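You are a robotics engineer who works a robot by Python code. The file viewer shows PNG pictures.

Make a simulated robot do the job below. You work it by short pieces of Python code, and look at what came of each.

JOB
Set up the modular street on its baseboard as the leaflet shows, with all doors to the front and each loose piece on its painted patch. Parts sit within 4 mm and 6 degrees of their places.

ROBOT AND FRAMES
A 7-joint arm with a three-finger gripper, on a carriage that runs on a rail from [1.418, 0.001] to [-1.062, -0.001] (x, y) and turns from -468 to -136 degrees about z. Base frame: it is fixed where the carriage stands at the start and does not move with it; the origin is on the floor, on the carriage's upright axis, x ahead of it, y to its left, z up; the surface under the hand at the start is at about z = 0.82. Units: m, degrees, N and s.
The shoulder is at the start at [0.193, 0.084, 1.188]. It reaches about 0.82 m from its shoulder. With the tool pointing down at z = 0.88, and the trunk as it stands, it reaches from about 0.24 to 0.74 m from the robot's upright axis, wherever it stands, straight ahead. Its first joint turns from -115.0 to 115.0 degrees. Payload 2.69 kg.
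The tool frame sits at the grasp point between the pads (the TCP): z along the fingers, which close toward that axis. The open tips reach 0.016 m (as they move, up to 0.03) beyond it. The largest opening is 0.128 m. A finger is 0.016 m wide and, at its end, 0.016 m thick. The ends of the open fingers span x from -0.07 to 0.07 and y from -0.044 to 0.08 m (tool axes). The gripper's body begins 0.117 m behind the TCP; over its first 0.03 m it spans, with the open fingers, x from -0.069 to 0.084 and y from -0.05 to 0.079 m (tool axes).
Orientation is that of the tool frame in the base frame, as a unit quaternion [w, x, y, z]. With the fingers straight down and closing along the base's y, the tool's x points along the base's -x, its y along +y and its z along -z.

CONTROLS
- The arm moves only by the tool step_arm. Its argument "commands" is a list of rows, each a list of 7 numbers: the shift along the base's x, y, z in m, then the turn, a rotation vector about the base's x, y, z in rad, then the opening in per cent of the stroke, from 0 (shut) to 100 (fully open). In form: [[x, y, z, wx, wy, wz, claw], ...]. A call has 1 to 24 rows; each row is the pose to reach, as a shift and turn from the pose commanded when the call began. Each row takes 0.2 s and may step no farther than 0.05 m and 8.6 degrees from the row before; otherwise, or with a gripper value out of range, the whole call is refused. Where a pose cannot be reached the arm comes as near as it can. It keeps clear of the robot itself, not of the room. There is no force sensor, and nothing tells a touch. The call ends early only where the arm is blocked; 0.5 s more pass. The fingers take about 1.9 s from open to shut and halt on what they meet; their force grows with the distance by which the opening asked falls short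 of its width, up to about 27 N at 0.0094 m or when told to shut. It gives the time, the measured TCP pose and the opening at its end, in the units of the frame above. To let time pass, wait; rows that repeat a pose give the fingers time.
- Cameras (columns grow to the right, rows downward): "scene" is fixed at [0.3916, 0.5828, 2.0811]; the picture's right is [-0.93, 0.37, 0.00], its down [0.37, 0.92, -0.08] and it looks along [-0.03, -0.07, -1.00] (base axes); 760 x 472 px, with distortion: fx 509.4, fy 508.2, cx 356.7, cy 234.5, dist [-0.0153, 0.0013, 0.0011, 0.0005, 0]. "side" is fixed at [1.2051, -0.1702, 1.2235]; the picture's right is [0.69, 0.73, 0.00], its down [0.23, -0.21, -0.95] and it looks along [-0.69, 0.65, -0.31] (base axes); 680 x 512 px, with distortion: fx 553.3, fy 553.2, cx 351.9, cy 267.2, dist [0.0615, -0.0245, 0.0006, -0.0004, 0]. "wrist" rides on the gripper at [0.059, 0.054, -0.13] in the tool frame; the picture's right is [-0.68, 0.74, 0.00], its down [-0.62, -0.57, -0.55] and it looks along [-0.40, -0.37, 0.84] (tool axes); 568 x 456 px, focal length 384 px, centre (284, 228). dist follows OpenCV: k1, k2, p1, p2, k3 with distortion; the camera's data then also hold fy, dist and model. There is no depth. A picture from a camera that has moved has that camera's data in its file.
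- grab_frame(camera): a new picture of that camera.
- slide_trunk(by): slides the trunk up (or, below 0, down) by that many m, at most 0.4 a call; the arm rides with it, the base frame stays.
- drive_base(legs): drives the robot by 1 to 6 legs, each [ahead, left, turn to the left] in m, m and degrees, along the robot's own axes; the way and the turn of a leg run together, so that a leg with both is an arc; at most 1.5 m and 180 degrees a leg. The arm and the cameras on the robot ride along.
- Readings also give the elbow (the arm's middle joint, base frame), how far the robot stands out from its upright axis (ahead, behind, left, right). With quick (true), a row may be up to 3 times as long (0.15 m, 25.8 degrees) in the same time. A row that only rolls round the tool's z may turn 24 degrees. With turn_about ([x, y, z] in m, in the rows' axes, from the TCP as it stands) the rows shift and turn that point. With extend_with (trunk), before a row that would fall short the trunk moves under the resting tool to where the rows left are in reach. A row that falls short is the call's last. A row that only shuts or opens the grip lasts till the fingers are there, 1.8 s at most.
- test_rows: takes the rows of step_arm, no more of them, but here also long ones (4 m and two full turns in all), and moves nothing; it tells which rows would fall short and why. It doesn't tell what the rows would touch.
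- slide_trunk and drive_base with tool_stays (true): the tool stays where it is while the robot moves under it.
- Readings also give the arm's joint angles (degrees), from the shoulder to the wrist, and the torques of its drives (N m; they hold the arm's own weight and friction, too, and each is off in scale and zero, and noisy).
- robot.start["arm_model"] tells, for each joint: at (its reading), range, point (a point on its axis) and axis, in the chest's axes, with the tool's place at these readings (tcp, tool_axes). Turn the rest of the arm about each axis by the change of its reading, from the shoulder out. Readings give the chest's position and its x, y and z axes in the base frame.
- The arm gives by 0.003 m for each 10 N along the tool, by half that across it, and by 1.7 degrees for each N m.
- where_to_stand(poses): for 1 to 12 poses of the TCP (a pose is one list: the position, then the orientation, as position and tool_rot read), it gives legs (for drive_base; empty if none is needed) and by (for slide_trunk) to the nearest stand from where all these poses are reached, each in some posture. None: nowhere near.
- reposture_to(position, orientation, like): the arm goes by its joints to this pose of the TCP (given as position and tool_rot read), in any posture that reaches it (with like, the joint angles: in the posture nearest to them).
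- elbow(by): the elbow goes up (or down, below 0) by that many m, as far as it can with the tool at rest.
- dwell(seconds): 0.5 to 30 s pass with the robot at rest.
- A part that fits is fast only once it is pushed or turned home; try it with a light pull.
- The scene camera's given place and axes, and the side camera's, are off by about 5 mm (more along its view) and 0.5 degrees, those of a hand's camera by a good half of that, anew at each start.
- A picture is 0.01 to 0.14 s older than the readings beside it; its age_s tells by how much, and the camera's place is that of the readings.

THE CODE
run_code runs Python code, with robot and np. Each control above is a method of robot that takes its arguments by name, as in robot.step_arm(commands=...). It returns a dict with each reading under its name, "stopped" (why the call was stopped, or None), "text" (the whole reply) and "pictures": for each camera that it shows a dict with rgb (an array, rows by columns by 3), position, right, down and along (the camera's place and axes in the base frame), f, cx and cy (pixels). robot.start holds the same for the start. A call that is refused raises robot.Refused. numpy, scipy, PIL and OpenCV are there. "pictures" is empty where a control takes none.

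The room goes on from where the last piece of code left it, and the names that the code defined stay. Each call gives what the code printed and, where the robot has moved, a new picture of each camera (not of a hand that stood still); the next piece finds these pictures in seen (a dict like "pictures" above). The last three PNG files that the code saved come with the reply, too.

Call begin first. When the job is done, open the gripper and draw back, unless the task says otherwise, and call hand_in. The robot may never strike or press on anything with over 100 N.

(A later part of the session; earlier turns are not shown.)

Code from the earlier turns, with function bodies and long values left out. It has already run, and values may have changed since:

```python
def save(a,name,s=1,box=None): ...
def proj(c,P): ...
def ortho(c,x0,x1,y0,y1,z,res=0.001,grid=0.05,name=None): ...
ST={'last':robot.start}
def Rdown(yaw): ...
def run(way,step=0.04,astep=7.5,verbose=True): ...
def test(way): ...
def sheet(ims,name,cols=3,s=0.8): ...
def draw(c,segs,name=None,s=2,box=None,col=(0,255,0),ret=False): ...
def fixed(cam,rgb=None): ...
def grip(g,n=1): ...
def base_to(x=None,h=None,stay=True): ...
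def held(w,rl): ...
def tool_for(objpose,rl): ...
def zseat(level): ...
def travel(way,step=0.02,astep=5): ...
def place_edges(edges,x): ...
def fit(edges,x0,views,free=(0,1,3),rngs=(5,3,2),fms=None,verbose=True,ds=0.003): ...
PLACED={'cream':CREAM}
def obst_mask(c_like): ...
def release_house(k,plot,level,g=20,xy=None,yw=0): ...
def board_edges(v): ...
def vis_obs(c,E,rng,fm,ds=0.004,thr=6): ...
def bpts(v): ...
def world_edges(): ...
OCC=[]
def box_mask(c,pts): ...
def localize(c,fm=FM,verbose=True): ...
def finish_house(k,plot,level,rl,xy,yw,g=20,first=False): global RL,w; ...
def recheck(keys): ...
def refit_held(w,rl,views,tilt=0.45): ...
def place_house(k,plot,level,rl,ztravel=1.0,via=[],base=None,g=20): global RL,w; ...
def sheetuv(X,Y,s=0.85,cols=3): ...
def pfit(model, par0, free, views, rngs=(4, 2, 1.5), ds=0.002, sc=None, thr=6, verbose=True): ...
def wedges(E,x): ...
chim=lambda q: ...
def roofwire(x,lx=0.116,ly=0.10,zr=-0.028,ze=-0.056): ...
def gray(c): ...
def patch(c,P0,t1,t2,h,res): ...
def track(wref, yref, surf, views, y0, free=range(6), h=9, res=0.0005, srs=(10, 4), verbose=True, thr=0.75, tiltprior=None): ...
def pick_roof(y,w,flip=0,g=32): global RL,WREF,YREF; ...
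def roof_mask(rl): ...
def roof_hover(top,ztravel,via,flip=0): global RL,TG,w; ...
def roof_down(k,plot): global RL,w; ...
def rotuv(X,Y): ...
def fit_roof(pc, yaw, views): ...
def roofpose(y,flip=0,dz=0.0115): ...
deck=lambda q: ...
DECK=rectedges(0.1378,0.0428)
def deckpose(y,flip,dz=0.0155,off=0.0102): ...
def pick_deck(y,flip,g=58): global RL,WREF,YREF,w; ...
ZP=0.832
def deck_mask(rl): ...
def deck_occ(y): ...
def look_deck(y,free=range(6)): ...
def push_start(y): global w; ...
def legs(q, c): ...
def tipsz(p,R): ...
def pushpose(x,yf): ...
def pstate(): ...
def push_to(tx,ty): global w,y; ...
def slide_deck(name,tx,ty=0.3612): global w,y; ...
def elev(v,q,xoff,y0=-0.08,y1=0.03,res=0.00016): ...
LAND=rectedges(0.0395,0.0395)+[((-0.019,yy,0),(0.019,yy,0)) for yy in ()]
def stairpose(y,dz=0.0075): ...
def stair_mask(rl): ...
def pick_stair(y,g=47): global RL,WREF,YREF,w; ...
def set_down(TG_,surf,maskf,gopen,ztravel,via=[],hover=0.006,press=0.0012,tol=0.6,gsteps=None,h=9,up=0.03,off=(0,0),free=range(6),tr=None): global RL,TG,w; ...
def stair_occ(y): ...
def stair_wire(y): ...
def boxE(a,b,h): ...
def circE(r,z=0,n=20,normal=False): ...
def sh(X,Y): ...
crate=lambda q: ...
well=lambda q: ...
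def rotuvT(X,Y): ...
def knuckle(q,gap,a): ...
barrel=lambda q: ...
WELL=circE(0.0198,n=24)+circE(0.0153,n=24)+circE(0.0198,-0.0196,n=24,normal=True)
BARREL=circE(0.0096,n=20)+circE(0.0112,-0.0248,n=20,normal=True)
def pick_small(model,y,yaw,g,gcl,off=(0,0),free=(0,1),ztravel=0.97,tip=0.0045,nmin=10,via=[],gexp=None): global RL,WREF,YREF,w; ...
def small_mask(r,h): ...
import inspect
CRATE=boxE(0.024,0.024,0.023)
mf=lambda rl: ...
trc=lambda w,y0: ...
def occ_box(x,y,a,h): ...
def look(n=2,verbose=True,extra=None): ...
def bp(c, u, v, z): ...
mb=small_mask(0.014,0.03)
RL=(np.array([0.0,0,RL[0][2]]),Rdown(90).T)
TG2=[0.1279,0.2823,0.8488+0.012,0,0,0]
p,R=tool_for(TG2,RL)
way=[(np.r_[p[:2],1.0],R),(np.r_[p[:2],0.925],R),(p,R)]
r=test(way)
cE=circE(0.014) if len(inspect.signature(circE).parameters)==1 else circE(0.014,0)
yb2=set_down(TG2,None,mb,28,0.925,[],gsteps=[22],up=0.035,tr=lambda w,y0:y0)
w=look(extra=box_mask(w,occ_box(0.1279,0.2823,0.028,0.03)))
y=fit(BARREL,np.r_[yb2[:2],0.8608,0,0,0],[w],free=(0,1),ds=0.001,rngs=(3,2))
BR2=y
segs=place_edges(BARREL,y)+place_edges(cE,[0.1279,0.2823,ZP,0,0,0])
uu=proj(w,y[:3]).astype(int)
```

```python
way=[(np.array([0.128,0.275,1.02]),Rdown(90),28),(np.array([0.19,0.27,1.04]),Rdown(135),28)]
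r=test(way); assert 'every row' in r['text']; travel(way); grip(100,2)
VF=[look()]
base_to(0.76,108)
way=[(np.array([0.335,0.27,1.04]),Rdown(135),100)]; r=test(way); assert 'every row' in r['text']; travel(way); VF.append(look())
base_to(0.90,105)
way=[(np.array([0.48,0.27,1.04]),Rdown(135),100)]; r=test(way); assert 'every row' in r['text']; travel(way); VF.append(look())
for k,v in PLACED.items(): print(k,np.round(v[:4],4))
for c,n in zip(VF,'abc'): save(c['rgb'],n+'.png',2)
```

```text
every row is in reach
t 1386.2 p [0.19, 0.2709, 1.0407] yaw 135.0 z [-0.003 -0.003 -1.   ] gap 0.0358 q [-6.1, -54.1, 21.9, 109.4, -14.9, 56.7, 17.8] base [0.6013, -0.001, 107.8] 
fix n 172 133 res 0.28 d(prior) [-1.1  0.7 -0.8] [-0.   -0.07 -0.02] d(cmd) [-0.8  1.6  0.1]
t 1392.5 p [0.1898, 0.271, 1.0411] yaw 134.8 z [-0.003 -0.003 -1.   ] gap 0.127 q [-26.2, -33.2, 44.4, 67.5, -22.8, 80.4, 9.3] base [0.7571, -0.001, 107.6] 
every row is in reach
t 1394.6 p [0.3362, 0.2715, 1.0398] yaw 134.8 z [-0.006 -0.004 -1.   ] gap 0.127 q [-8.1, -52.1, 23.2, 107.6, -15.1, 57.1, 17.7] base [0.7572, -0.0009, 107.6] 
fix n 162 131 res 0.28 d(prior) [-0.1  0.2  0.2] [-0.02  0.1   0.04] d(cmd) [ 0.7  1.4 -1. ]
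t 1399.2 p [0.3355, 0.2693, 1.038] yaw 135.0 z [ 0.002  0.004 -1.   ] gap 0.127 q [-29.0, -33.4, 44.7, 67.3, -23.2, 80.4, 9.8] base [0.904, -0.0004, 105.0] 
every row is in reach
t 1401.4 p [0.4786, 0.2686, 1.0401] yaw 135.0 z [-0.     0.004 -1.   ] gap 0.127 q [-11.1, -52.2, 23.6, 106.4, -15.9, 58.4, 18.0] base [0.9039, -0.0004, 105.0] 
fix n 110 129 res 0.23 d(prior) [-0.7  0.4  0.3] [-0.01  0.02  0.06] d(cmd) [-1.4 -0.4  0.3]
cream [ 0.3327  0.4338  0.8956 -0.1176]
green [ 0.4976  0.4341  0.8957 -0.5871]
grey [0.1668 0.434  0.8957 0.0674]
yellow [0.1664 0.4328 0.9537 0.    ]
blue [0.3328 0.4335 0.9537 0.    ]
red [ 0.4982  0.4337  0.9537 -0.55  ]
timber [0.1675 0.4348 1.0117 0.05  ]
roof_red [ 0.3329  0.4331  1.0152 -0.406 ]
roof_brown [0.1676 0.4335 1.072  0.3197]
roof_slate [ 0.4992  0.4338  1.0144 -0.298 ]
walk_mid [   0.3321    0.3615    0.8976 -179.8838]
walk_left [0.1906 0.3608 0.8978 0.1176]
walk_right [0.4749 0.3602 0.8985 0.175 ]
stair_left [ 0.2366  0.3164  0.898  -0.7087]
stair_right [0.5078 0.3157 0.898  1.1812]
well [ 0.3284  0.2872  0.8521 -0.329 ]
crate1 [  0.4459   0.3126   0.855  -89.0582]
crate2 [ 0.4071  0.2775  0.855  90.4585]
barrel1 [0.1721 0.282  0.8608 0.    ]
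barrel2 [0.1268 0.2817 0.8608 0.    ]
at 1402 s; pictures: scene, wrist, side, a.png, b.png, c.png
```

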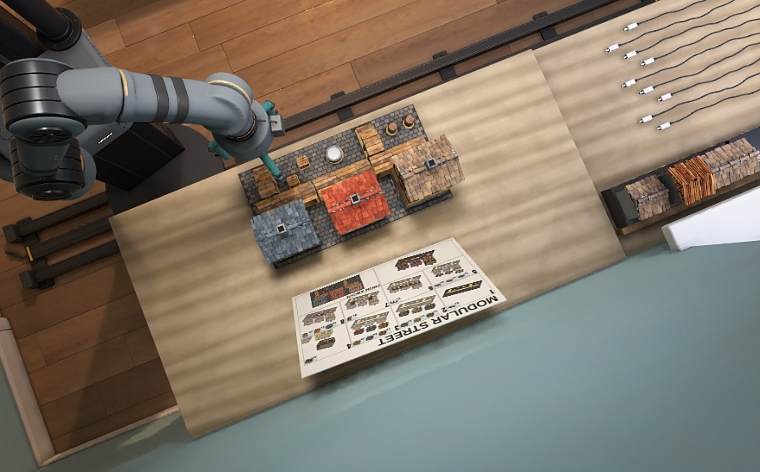

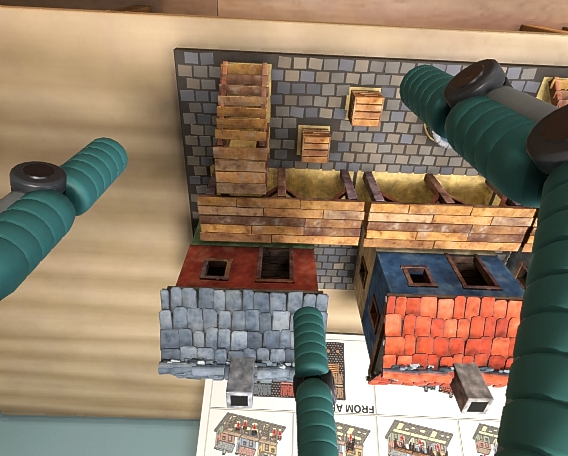

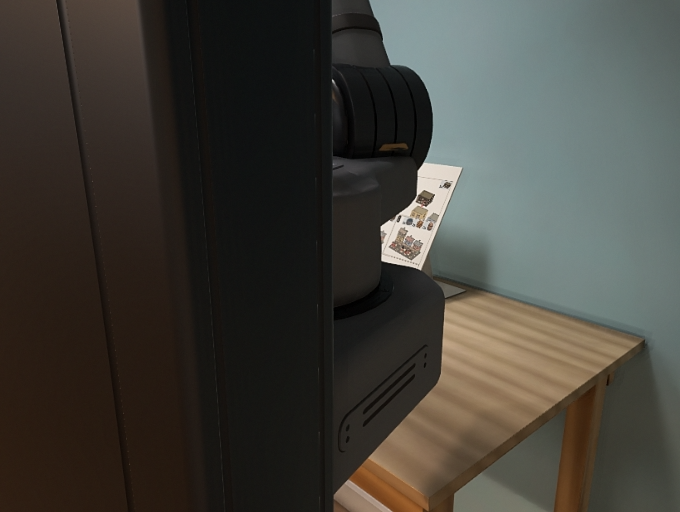

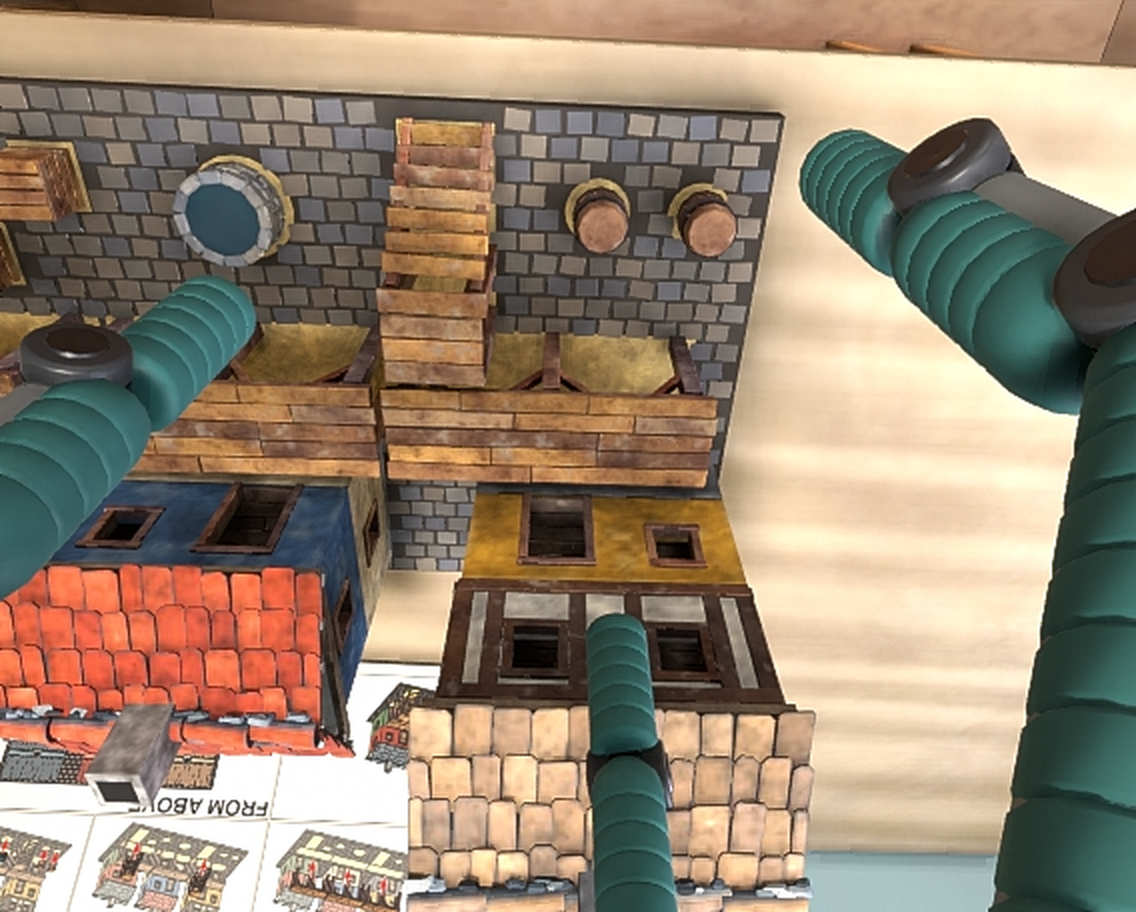

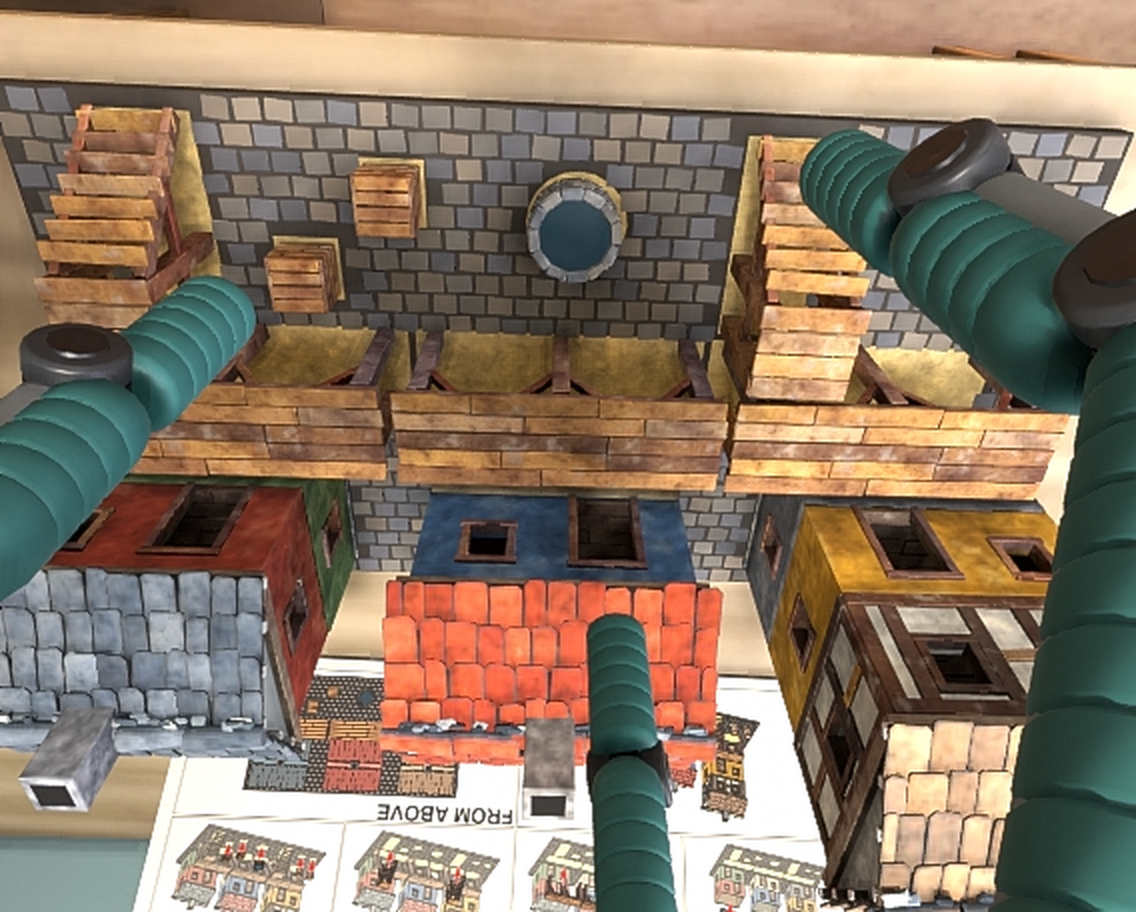

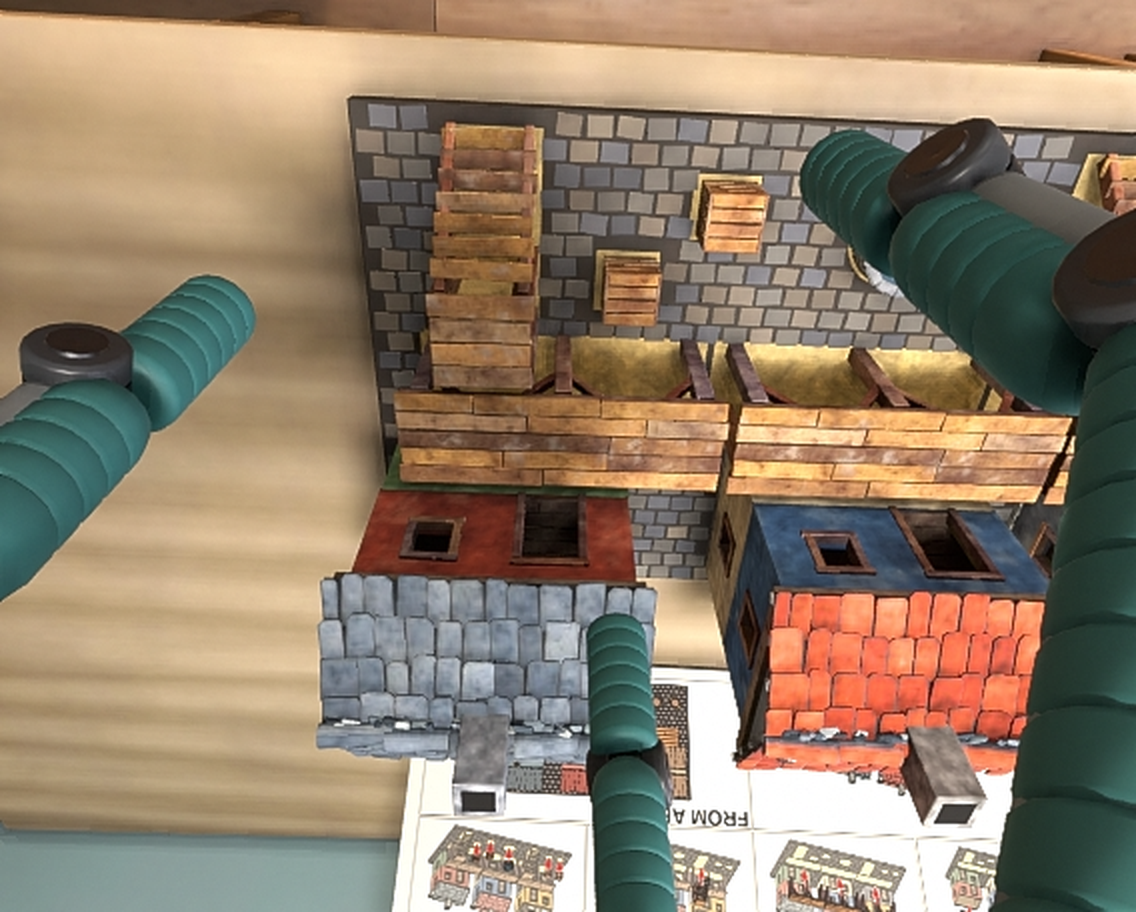

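```python
def tryfit(name,model,views,free=(0,1,3),ds=0.002):
    y0=np.array(PLACED[name],float); y=fit(model,y0,views,free=free,rngs=(3,2),verbose=False,ds=ds)
    print(name,np.round(y[:2],4),'yaw',round(y[3],1),'shift mm',np.round((y[:2]-y0[:2])*1e3,1)); return y
for n in ('walk_left','walk_mid','walk_right'): tryfit(n,DECK,VF)
for n in ('stair_left','stair_right'): tryfit(n,LAND,VF)
tryfit('well',WELL,VF[:2],free=(0,1),ds=0.001)
for n in ('crate1','crate2'): tryfit(n,CRATE,VF[1:],ds=0.0015)
for n in ('barrel1','barrel2'): tryfit(n,BARREL,VF[:1],free=(0,1),ds=0.001)
for k in ['L','W','V','VR','VS','VT','VU','G','A','B','H','F','J']:
    v=globals()[k]; print(k,type(v).__name__,(len(v) if hasattr(v,'__len__') else ''), (type(v[0]).__name__ if isinstance(v,list) and v else ''))
pics=[(k,v) for k,v in globals().items() if isinstance(v,dict) and 'rgb' in v and v['rgb'].shape[0]==456]
print([(k,np.round(v['position'],2).tolist()) for k,v in pics])
```

```text
walk_left [0.1903 0.3605] yaw 0.2 shift mm [-0.3 -0.3]
walk_mid [0.3321 0.3613] yaw -179.4 shift mm [ 0.  -0.2]
walk_right [0.4749 0.3603] yaw 0.3 shift mm [-0.   0.1]
stair_left [0.237  0.3163] yaw -0.5 shift mm [ 0.5 -0.1]
stair_right [0.5078 0.3156] yaw 1.1 shift mm [ 0.  -0.1]
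well [0.3286 0.2872] yaw -0.3 shift mm [0.2 0. ]
crate1 [0.4462 0.3124] yaw -89.3 shift mm [ 0.2 -0.2]
crate2 [0.4064 0.2775] yaw 90.4 shift mm [-0.7  0. ]
barrel1 [0.1717 0.2819] yaw 0.0 shift mm [-0.4 -0.1]
barrel2 [0.1268 0.2815] yaw 0.0 shift mm [ 0.  -0.2]
L list 10 tuple
W list 4 dict
V list 7 dict
VR list 7 dict
VS list 12 dict
VT list 5 dict
VU list 5 dict
G dict 5 
A ndarray 143 
B ndarray 143 
H ndarray 3 
F list 11 tuple
J ndarray 581 
[('w', [0.07, 0.22, 1.05]), ('c', [0.48, 0.19, 1.17]), ('w_', [0.54, 0.33, 1.13]), ('CAMT', [0.06, 0.06, -0.13]), ('w1', [-0.17, 0.44, 1.1]), ('w2', [0.05, 0.44, 1.26]), ('WREF', [0.87, 0.45, 0.99])]
at 1402 s; pictures: none, as the robot has not moved
```

```python
allv=[(n,i,c) for n in ('W','V','VR','VS','VT','VU') for i,c in enumerate(globals()[n]) if c['rgb'].shape[0]==456]
best=[]
for n,i,c in allv:
    P_=np.array([0.24,0.605,0.86]); u=proj(c,P_); d=np.linalg.norm(np.array(c['position'])-P_)
    if 20<u[0]<548 and 20<u[1]<436 and (P_-c['position'])@np.array(c['along'])>0: best.append((d,n,i,u.round()))
best.sort(key=lambda t:t[0]); print(best[:6])
sheet([globals()[n][i] for d,n,i,u in best[:4]],'a.png',2,1.4)
```

```text
[(np.float64(0.2795824565311636), 'W', 2, array([285., 181.])), (np.float64(0.361435485252901), 'W', 0, array([410., 114.])), (np.float64(0.45462696540129804), 'V', 0, array([268., 296.])), (np.float64(0.46062595932939987), 'V', 1, array([101., 295.])), (np.float64(0.4988096442749378), 'VU', 4, array([325., 320.])), (np.float64(0.5049317699846676), 'VR', 2, array([234., 402.]))]
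at 1402 s; pictures: a.png
```

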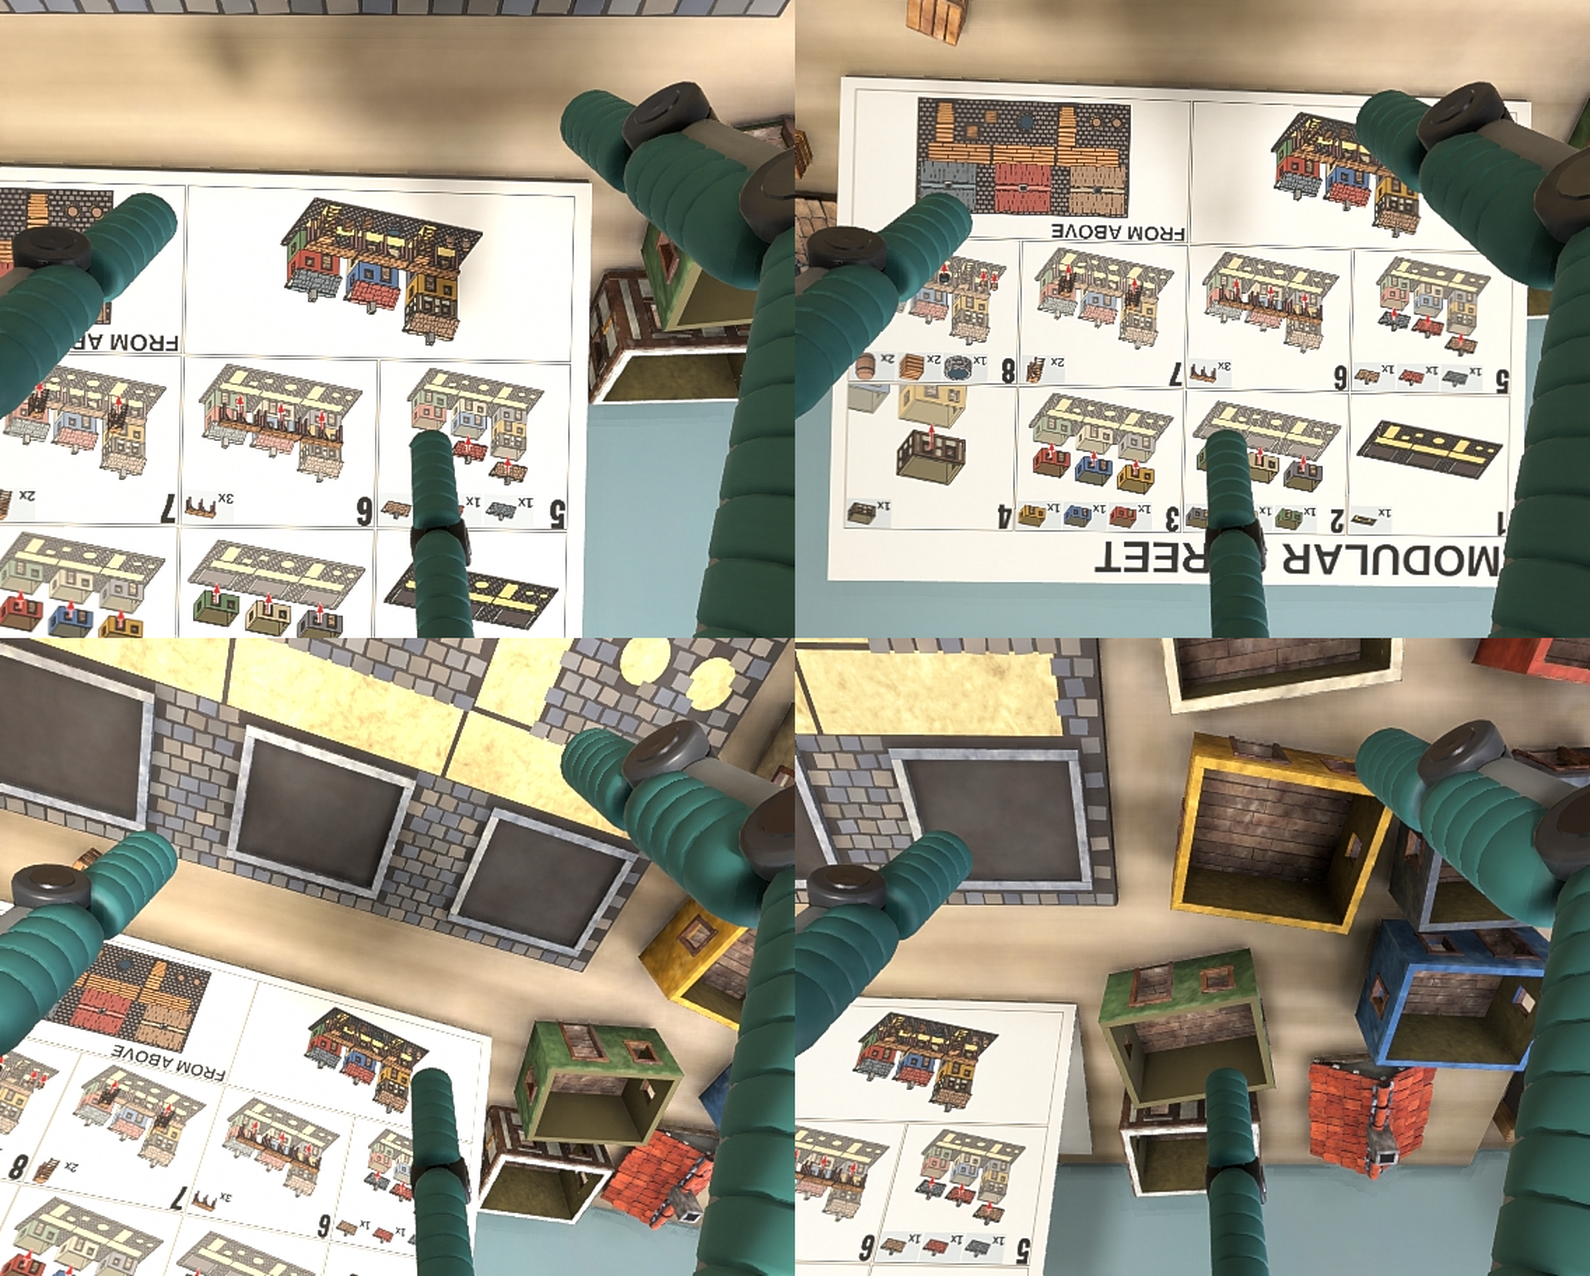

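```python
way=[(np.array([0.48,0.27,1.14]),Rdown(135),100),(np.array([0.60,0.34,1.15]),Rdown(170),100),(np.array([0.76,0.44,1.15]),Rdown(215),100)]
r=test(way); assert 'every row' in r['text']; travel(way)
robot.dwell(seconds=2)
w=look(); sc_=fixed('scene'); 
ortho(sc_,0.06,0.62,0.21,0.55,0.88,res=0.0005,grid=0,name='a.png'); save(w['rgb'],'b.png',2)
print(ST['last']['finger_gap'],ST['last']['position'])
```

```text
every row is in reach
t 1407.2 p [0.7597, 0.4406, 1.1496] yaw -144.8 z [ 0.  0. -1.] gap 0.127 q [28.1, -48.7, 3.6, 106.9, -23.6, 82.4, -113.1] base [0.904, -0.0004, 105.0] 
fix n 66 132 res 0.27 d(prior) [-1.1  0.  -0.4] [-0.11  0.    0.03] d(cmd) [-2.   1.2 -0.6]
0.127 [0.7595, 0.4405, 1.1497]
at 1410 s; pictures: scene, wrist, side, a.png, b.png
```

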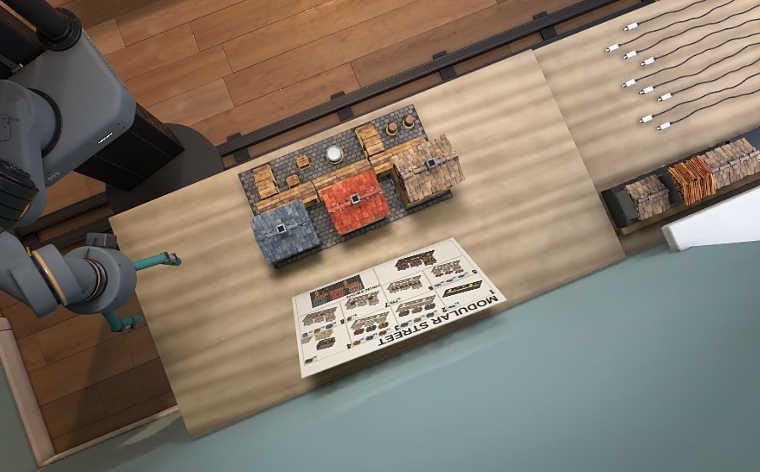

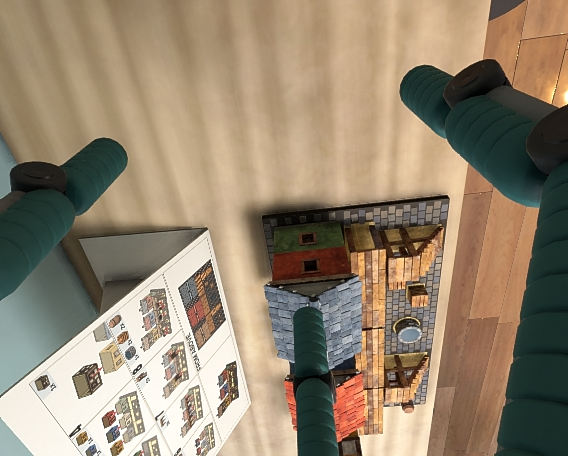

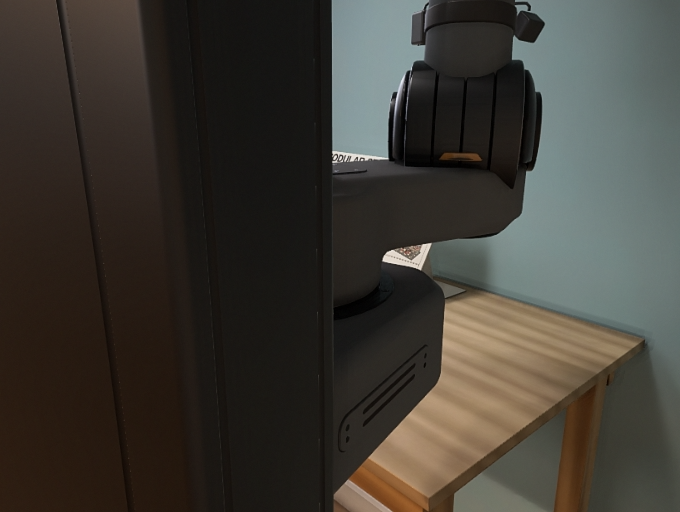

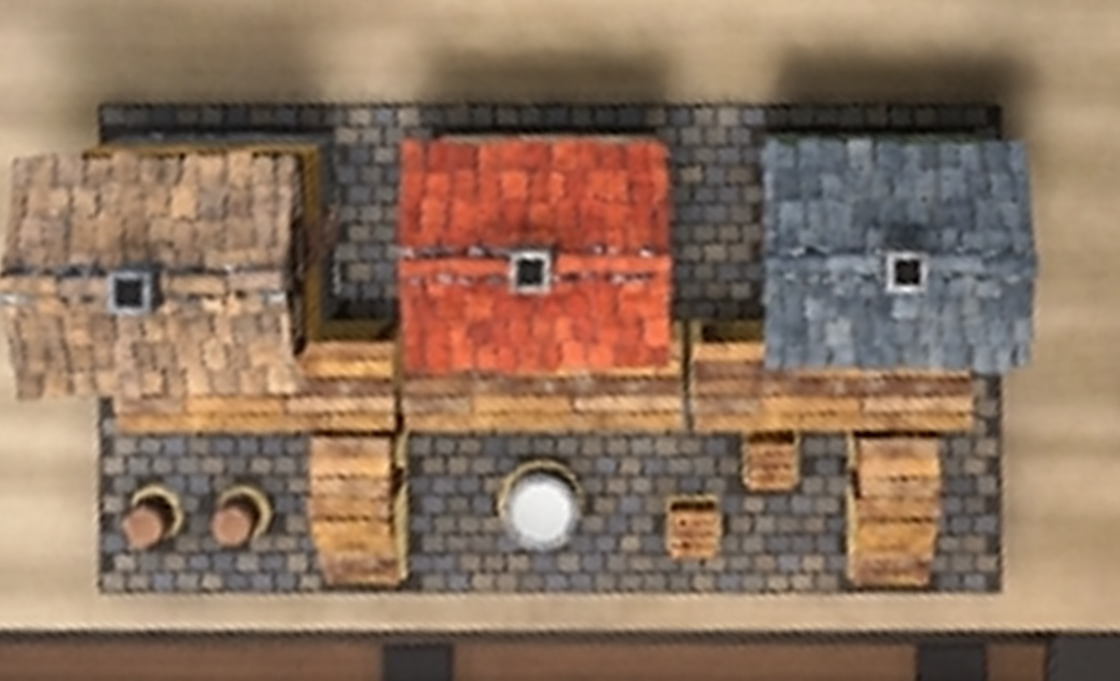

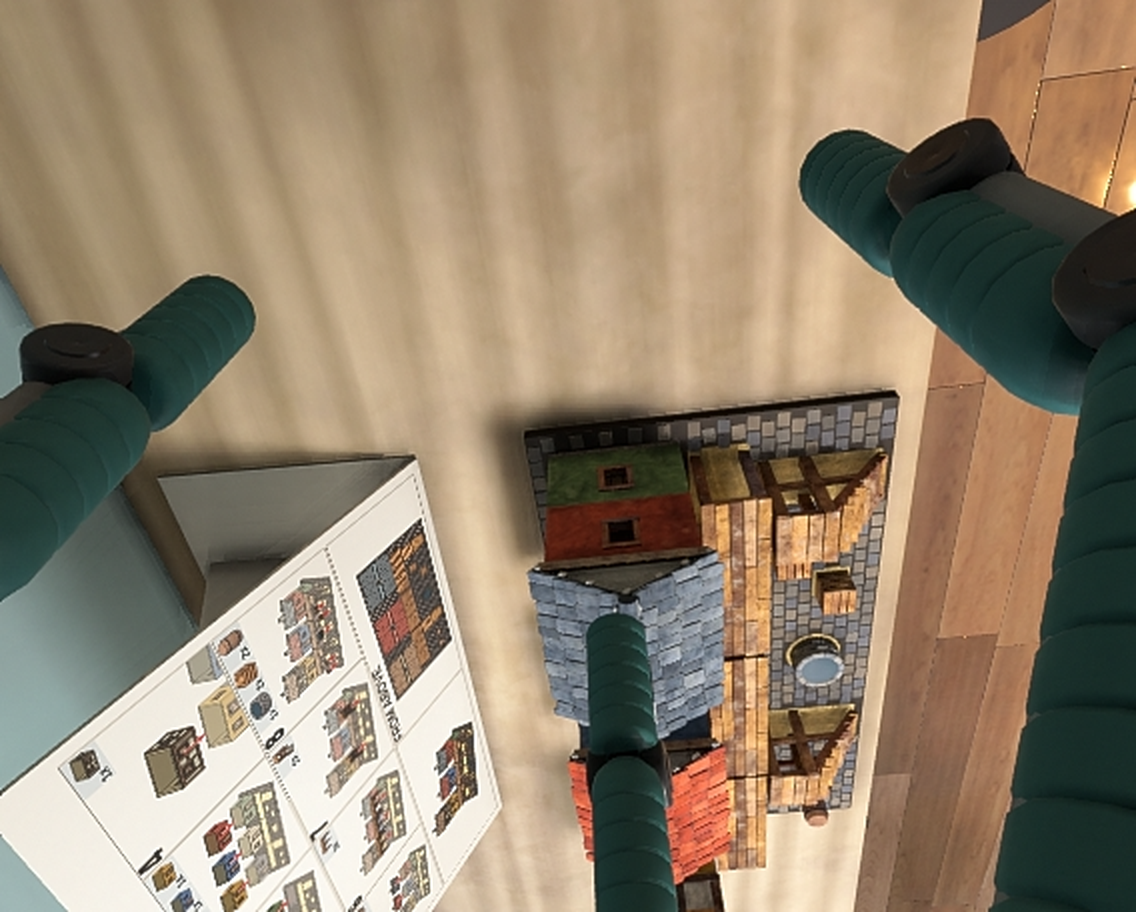

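Request:
hand_in()

```text
Handed in.
```

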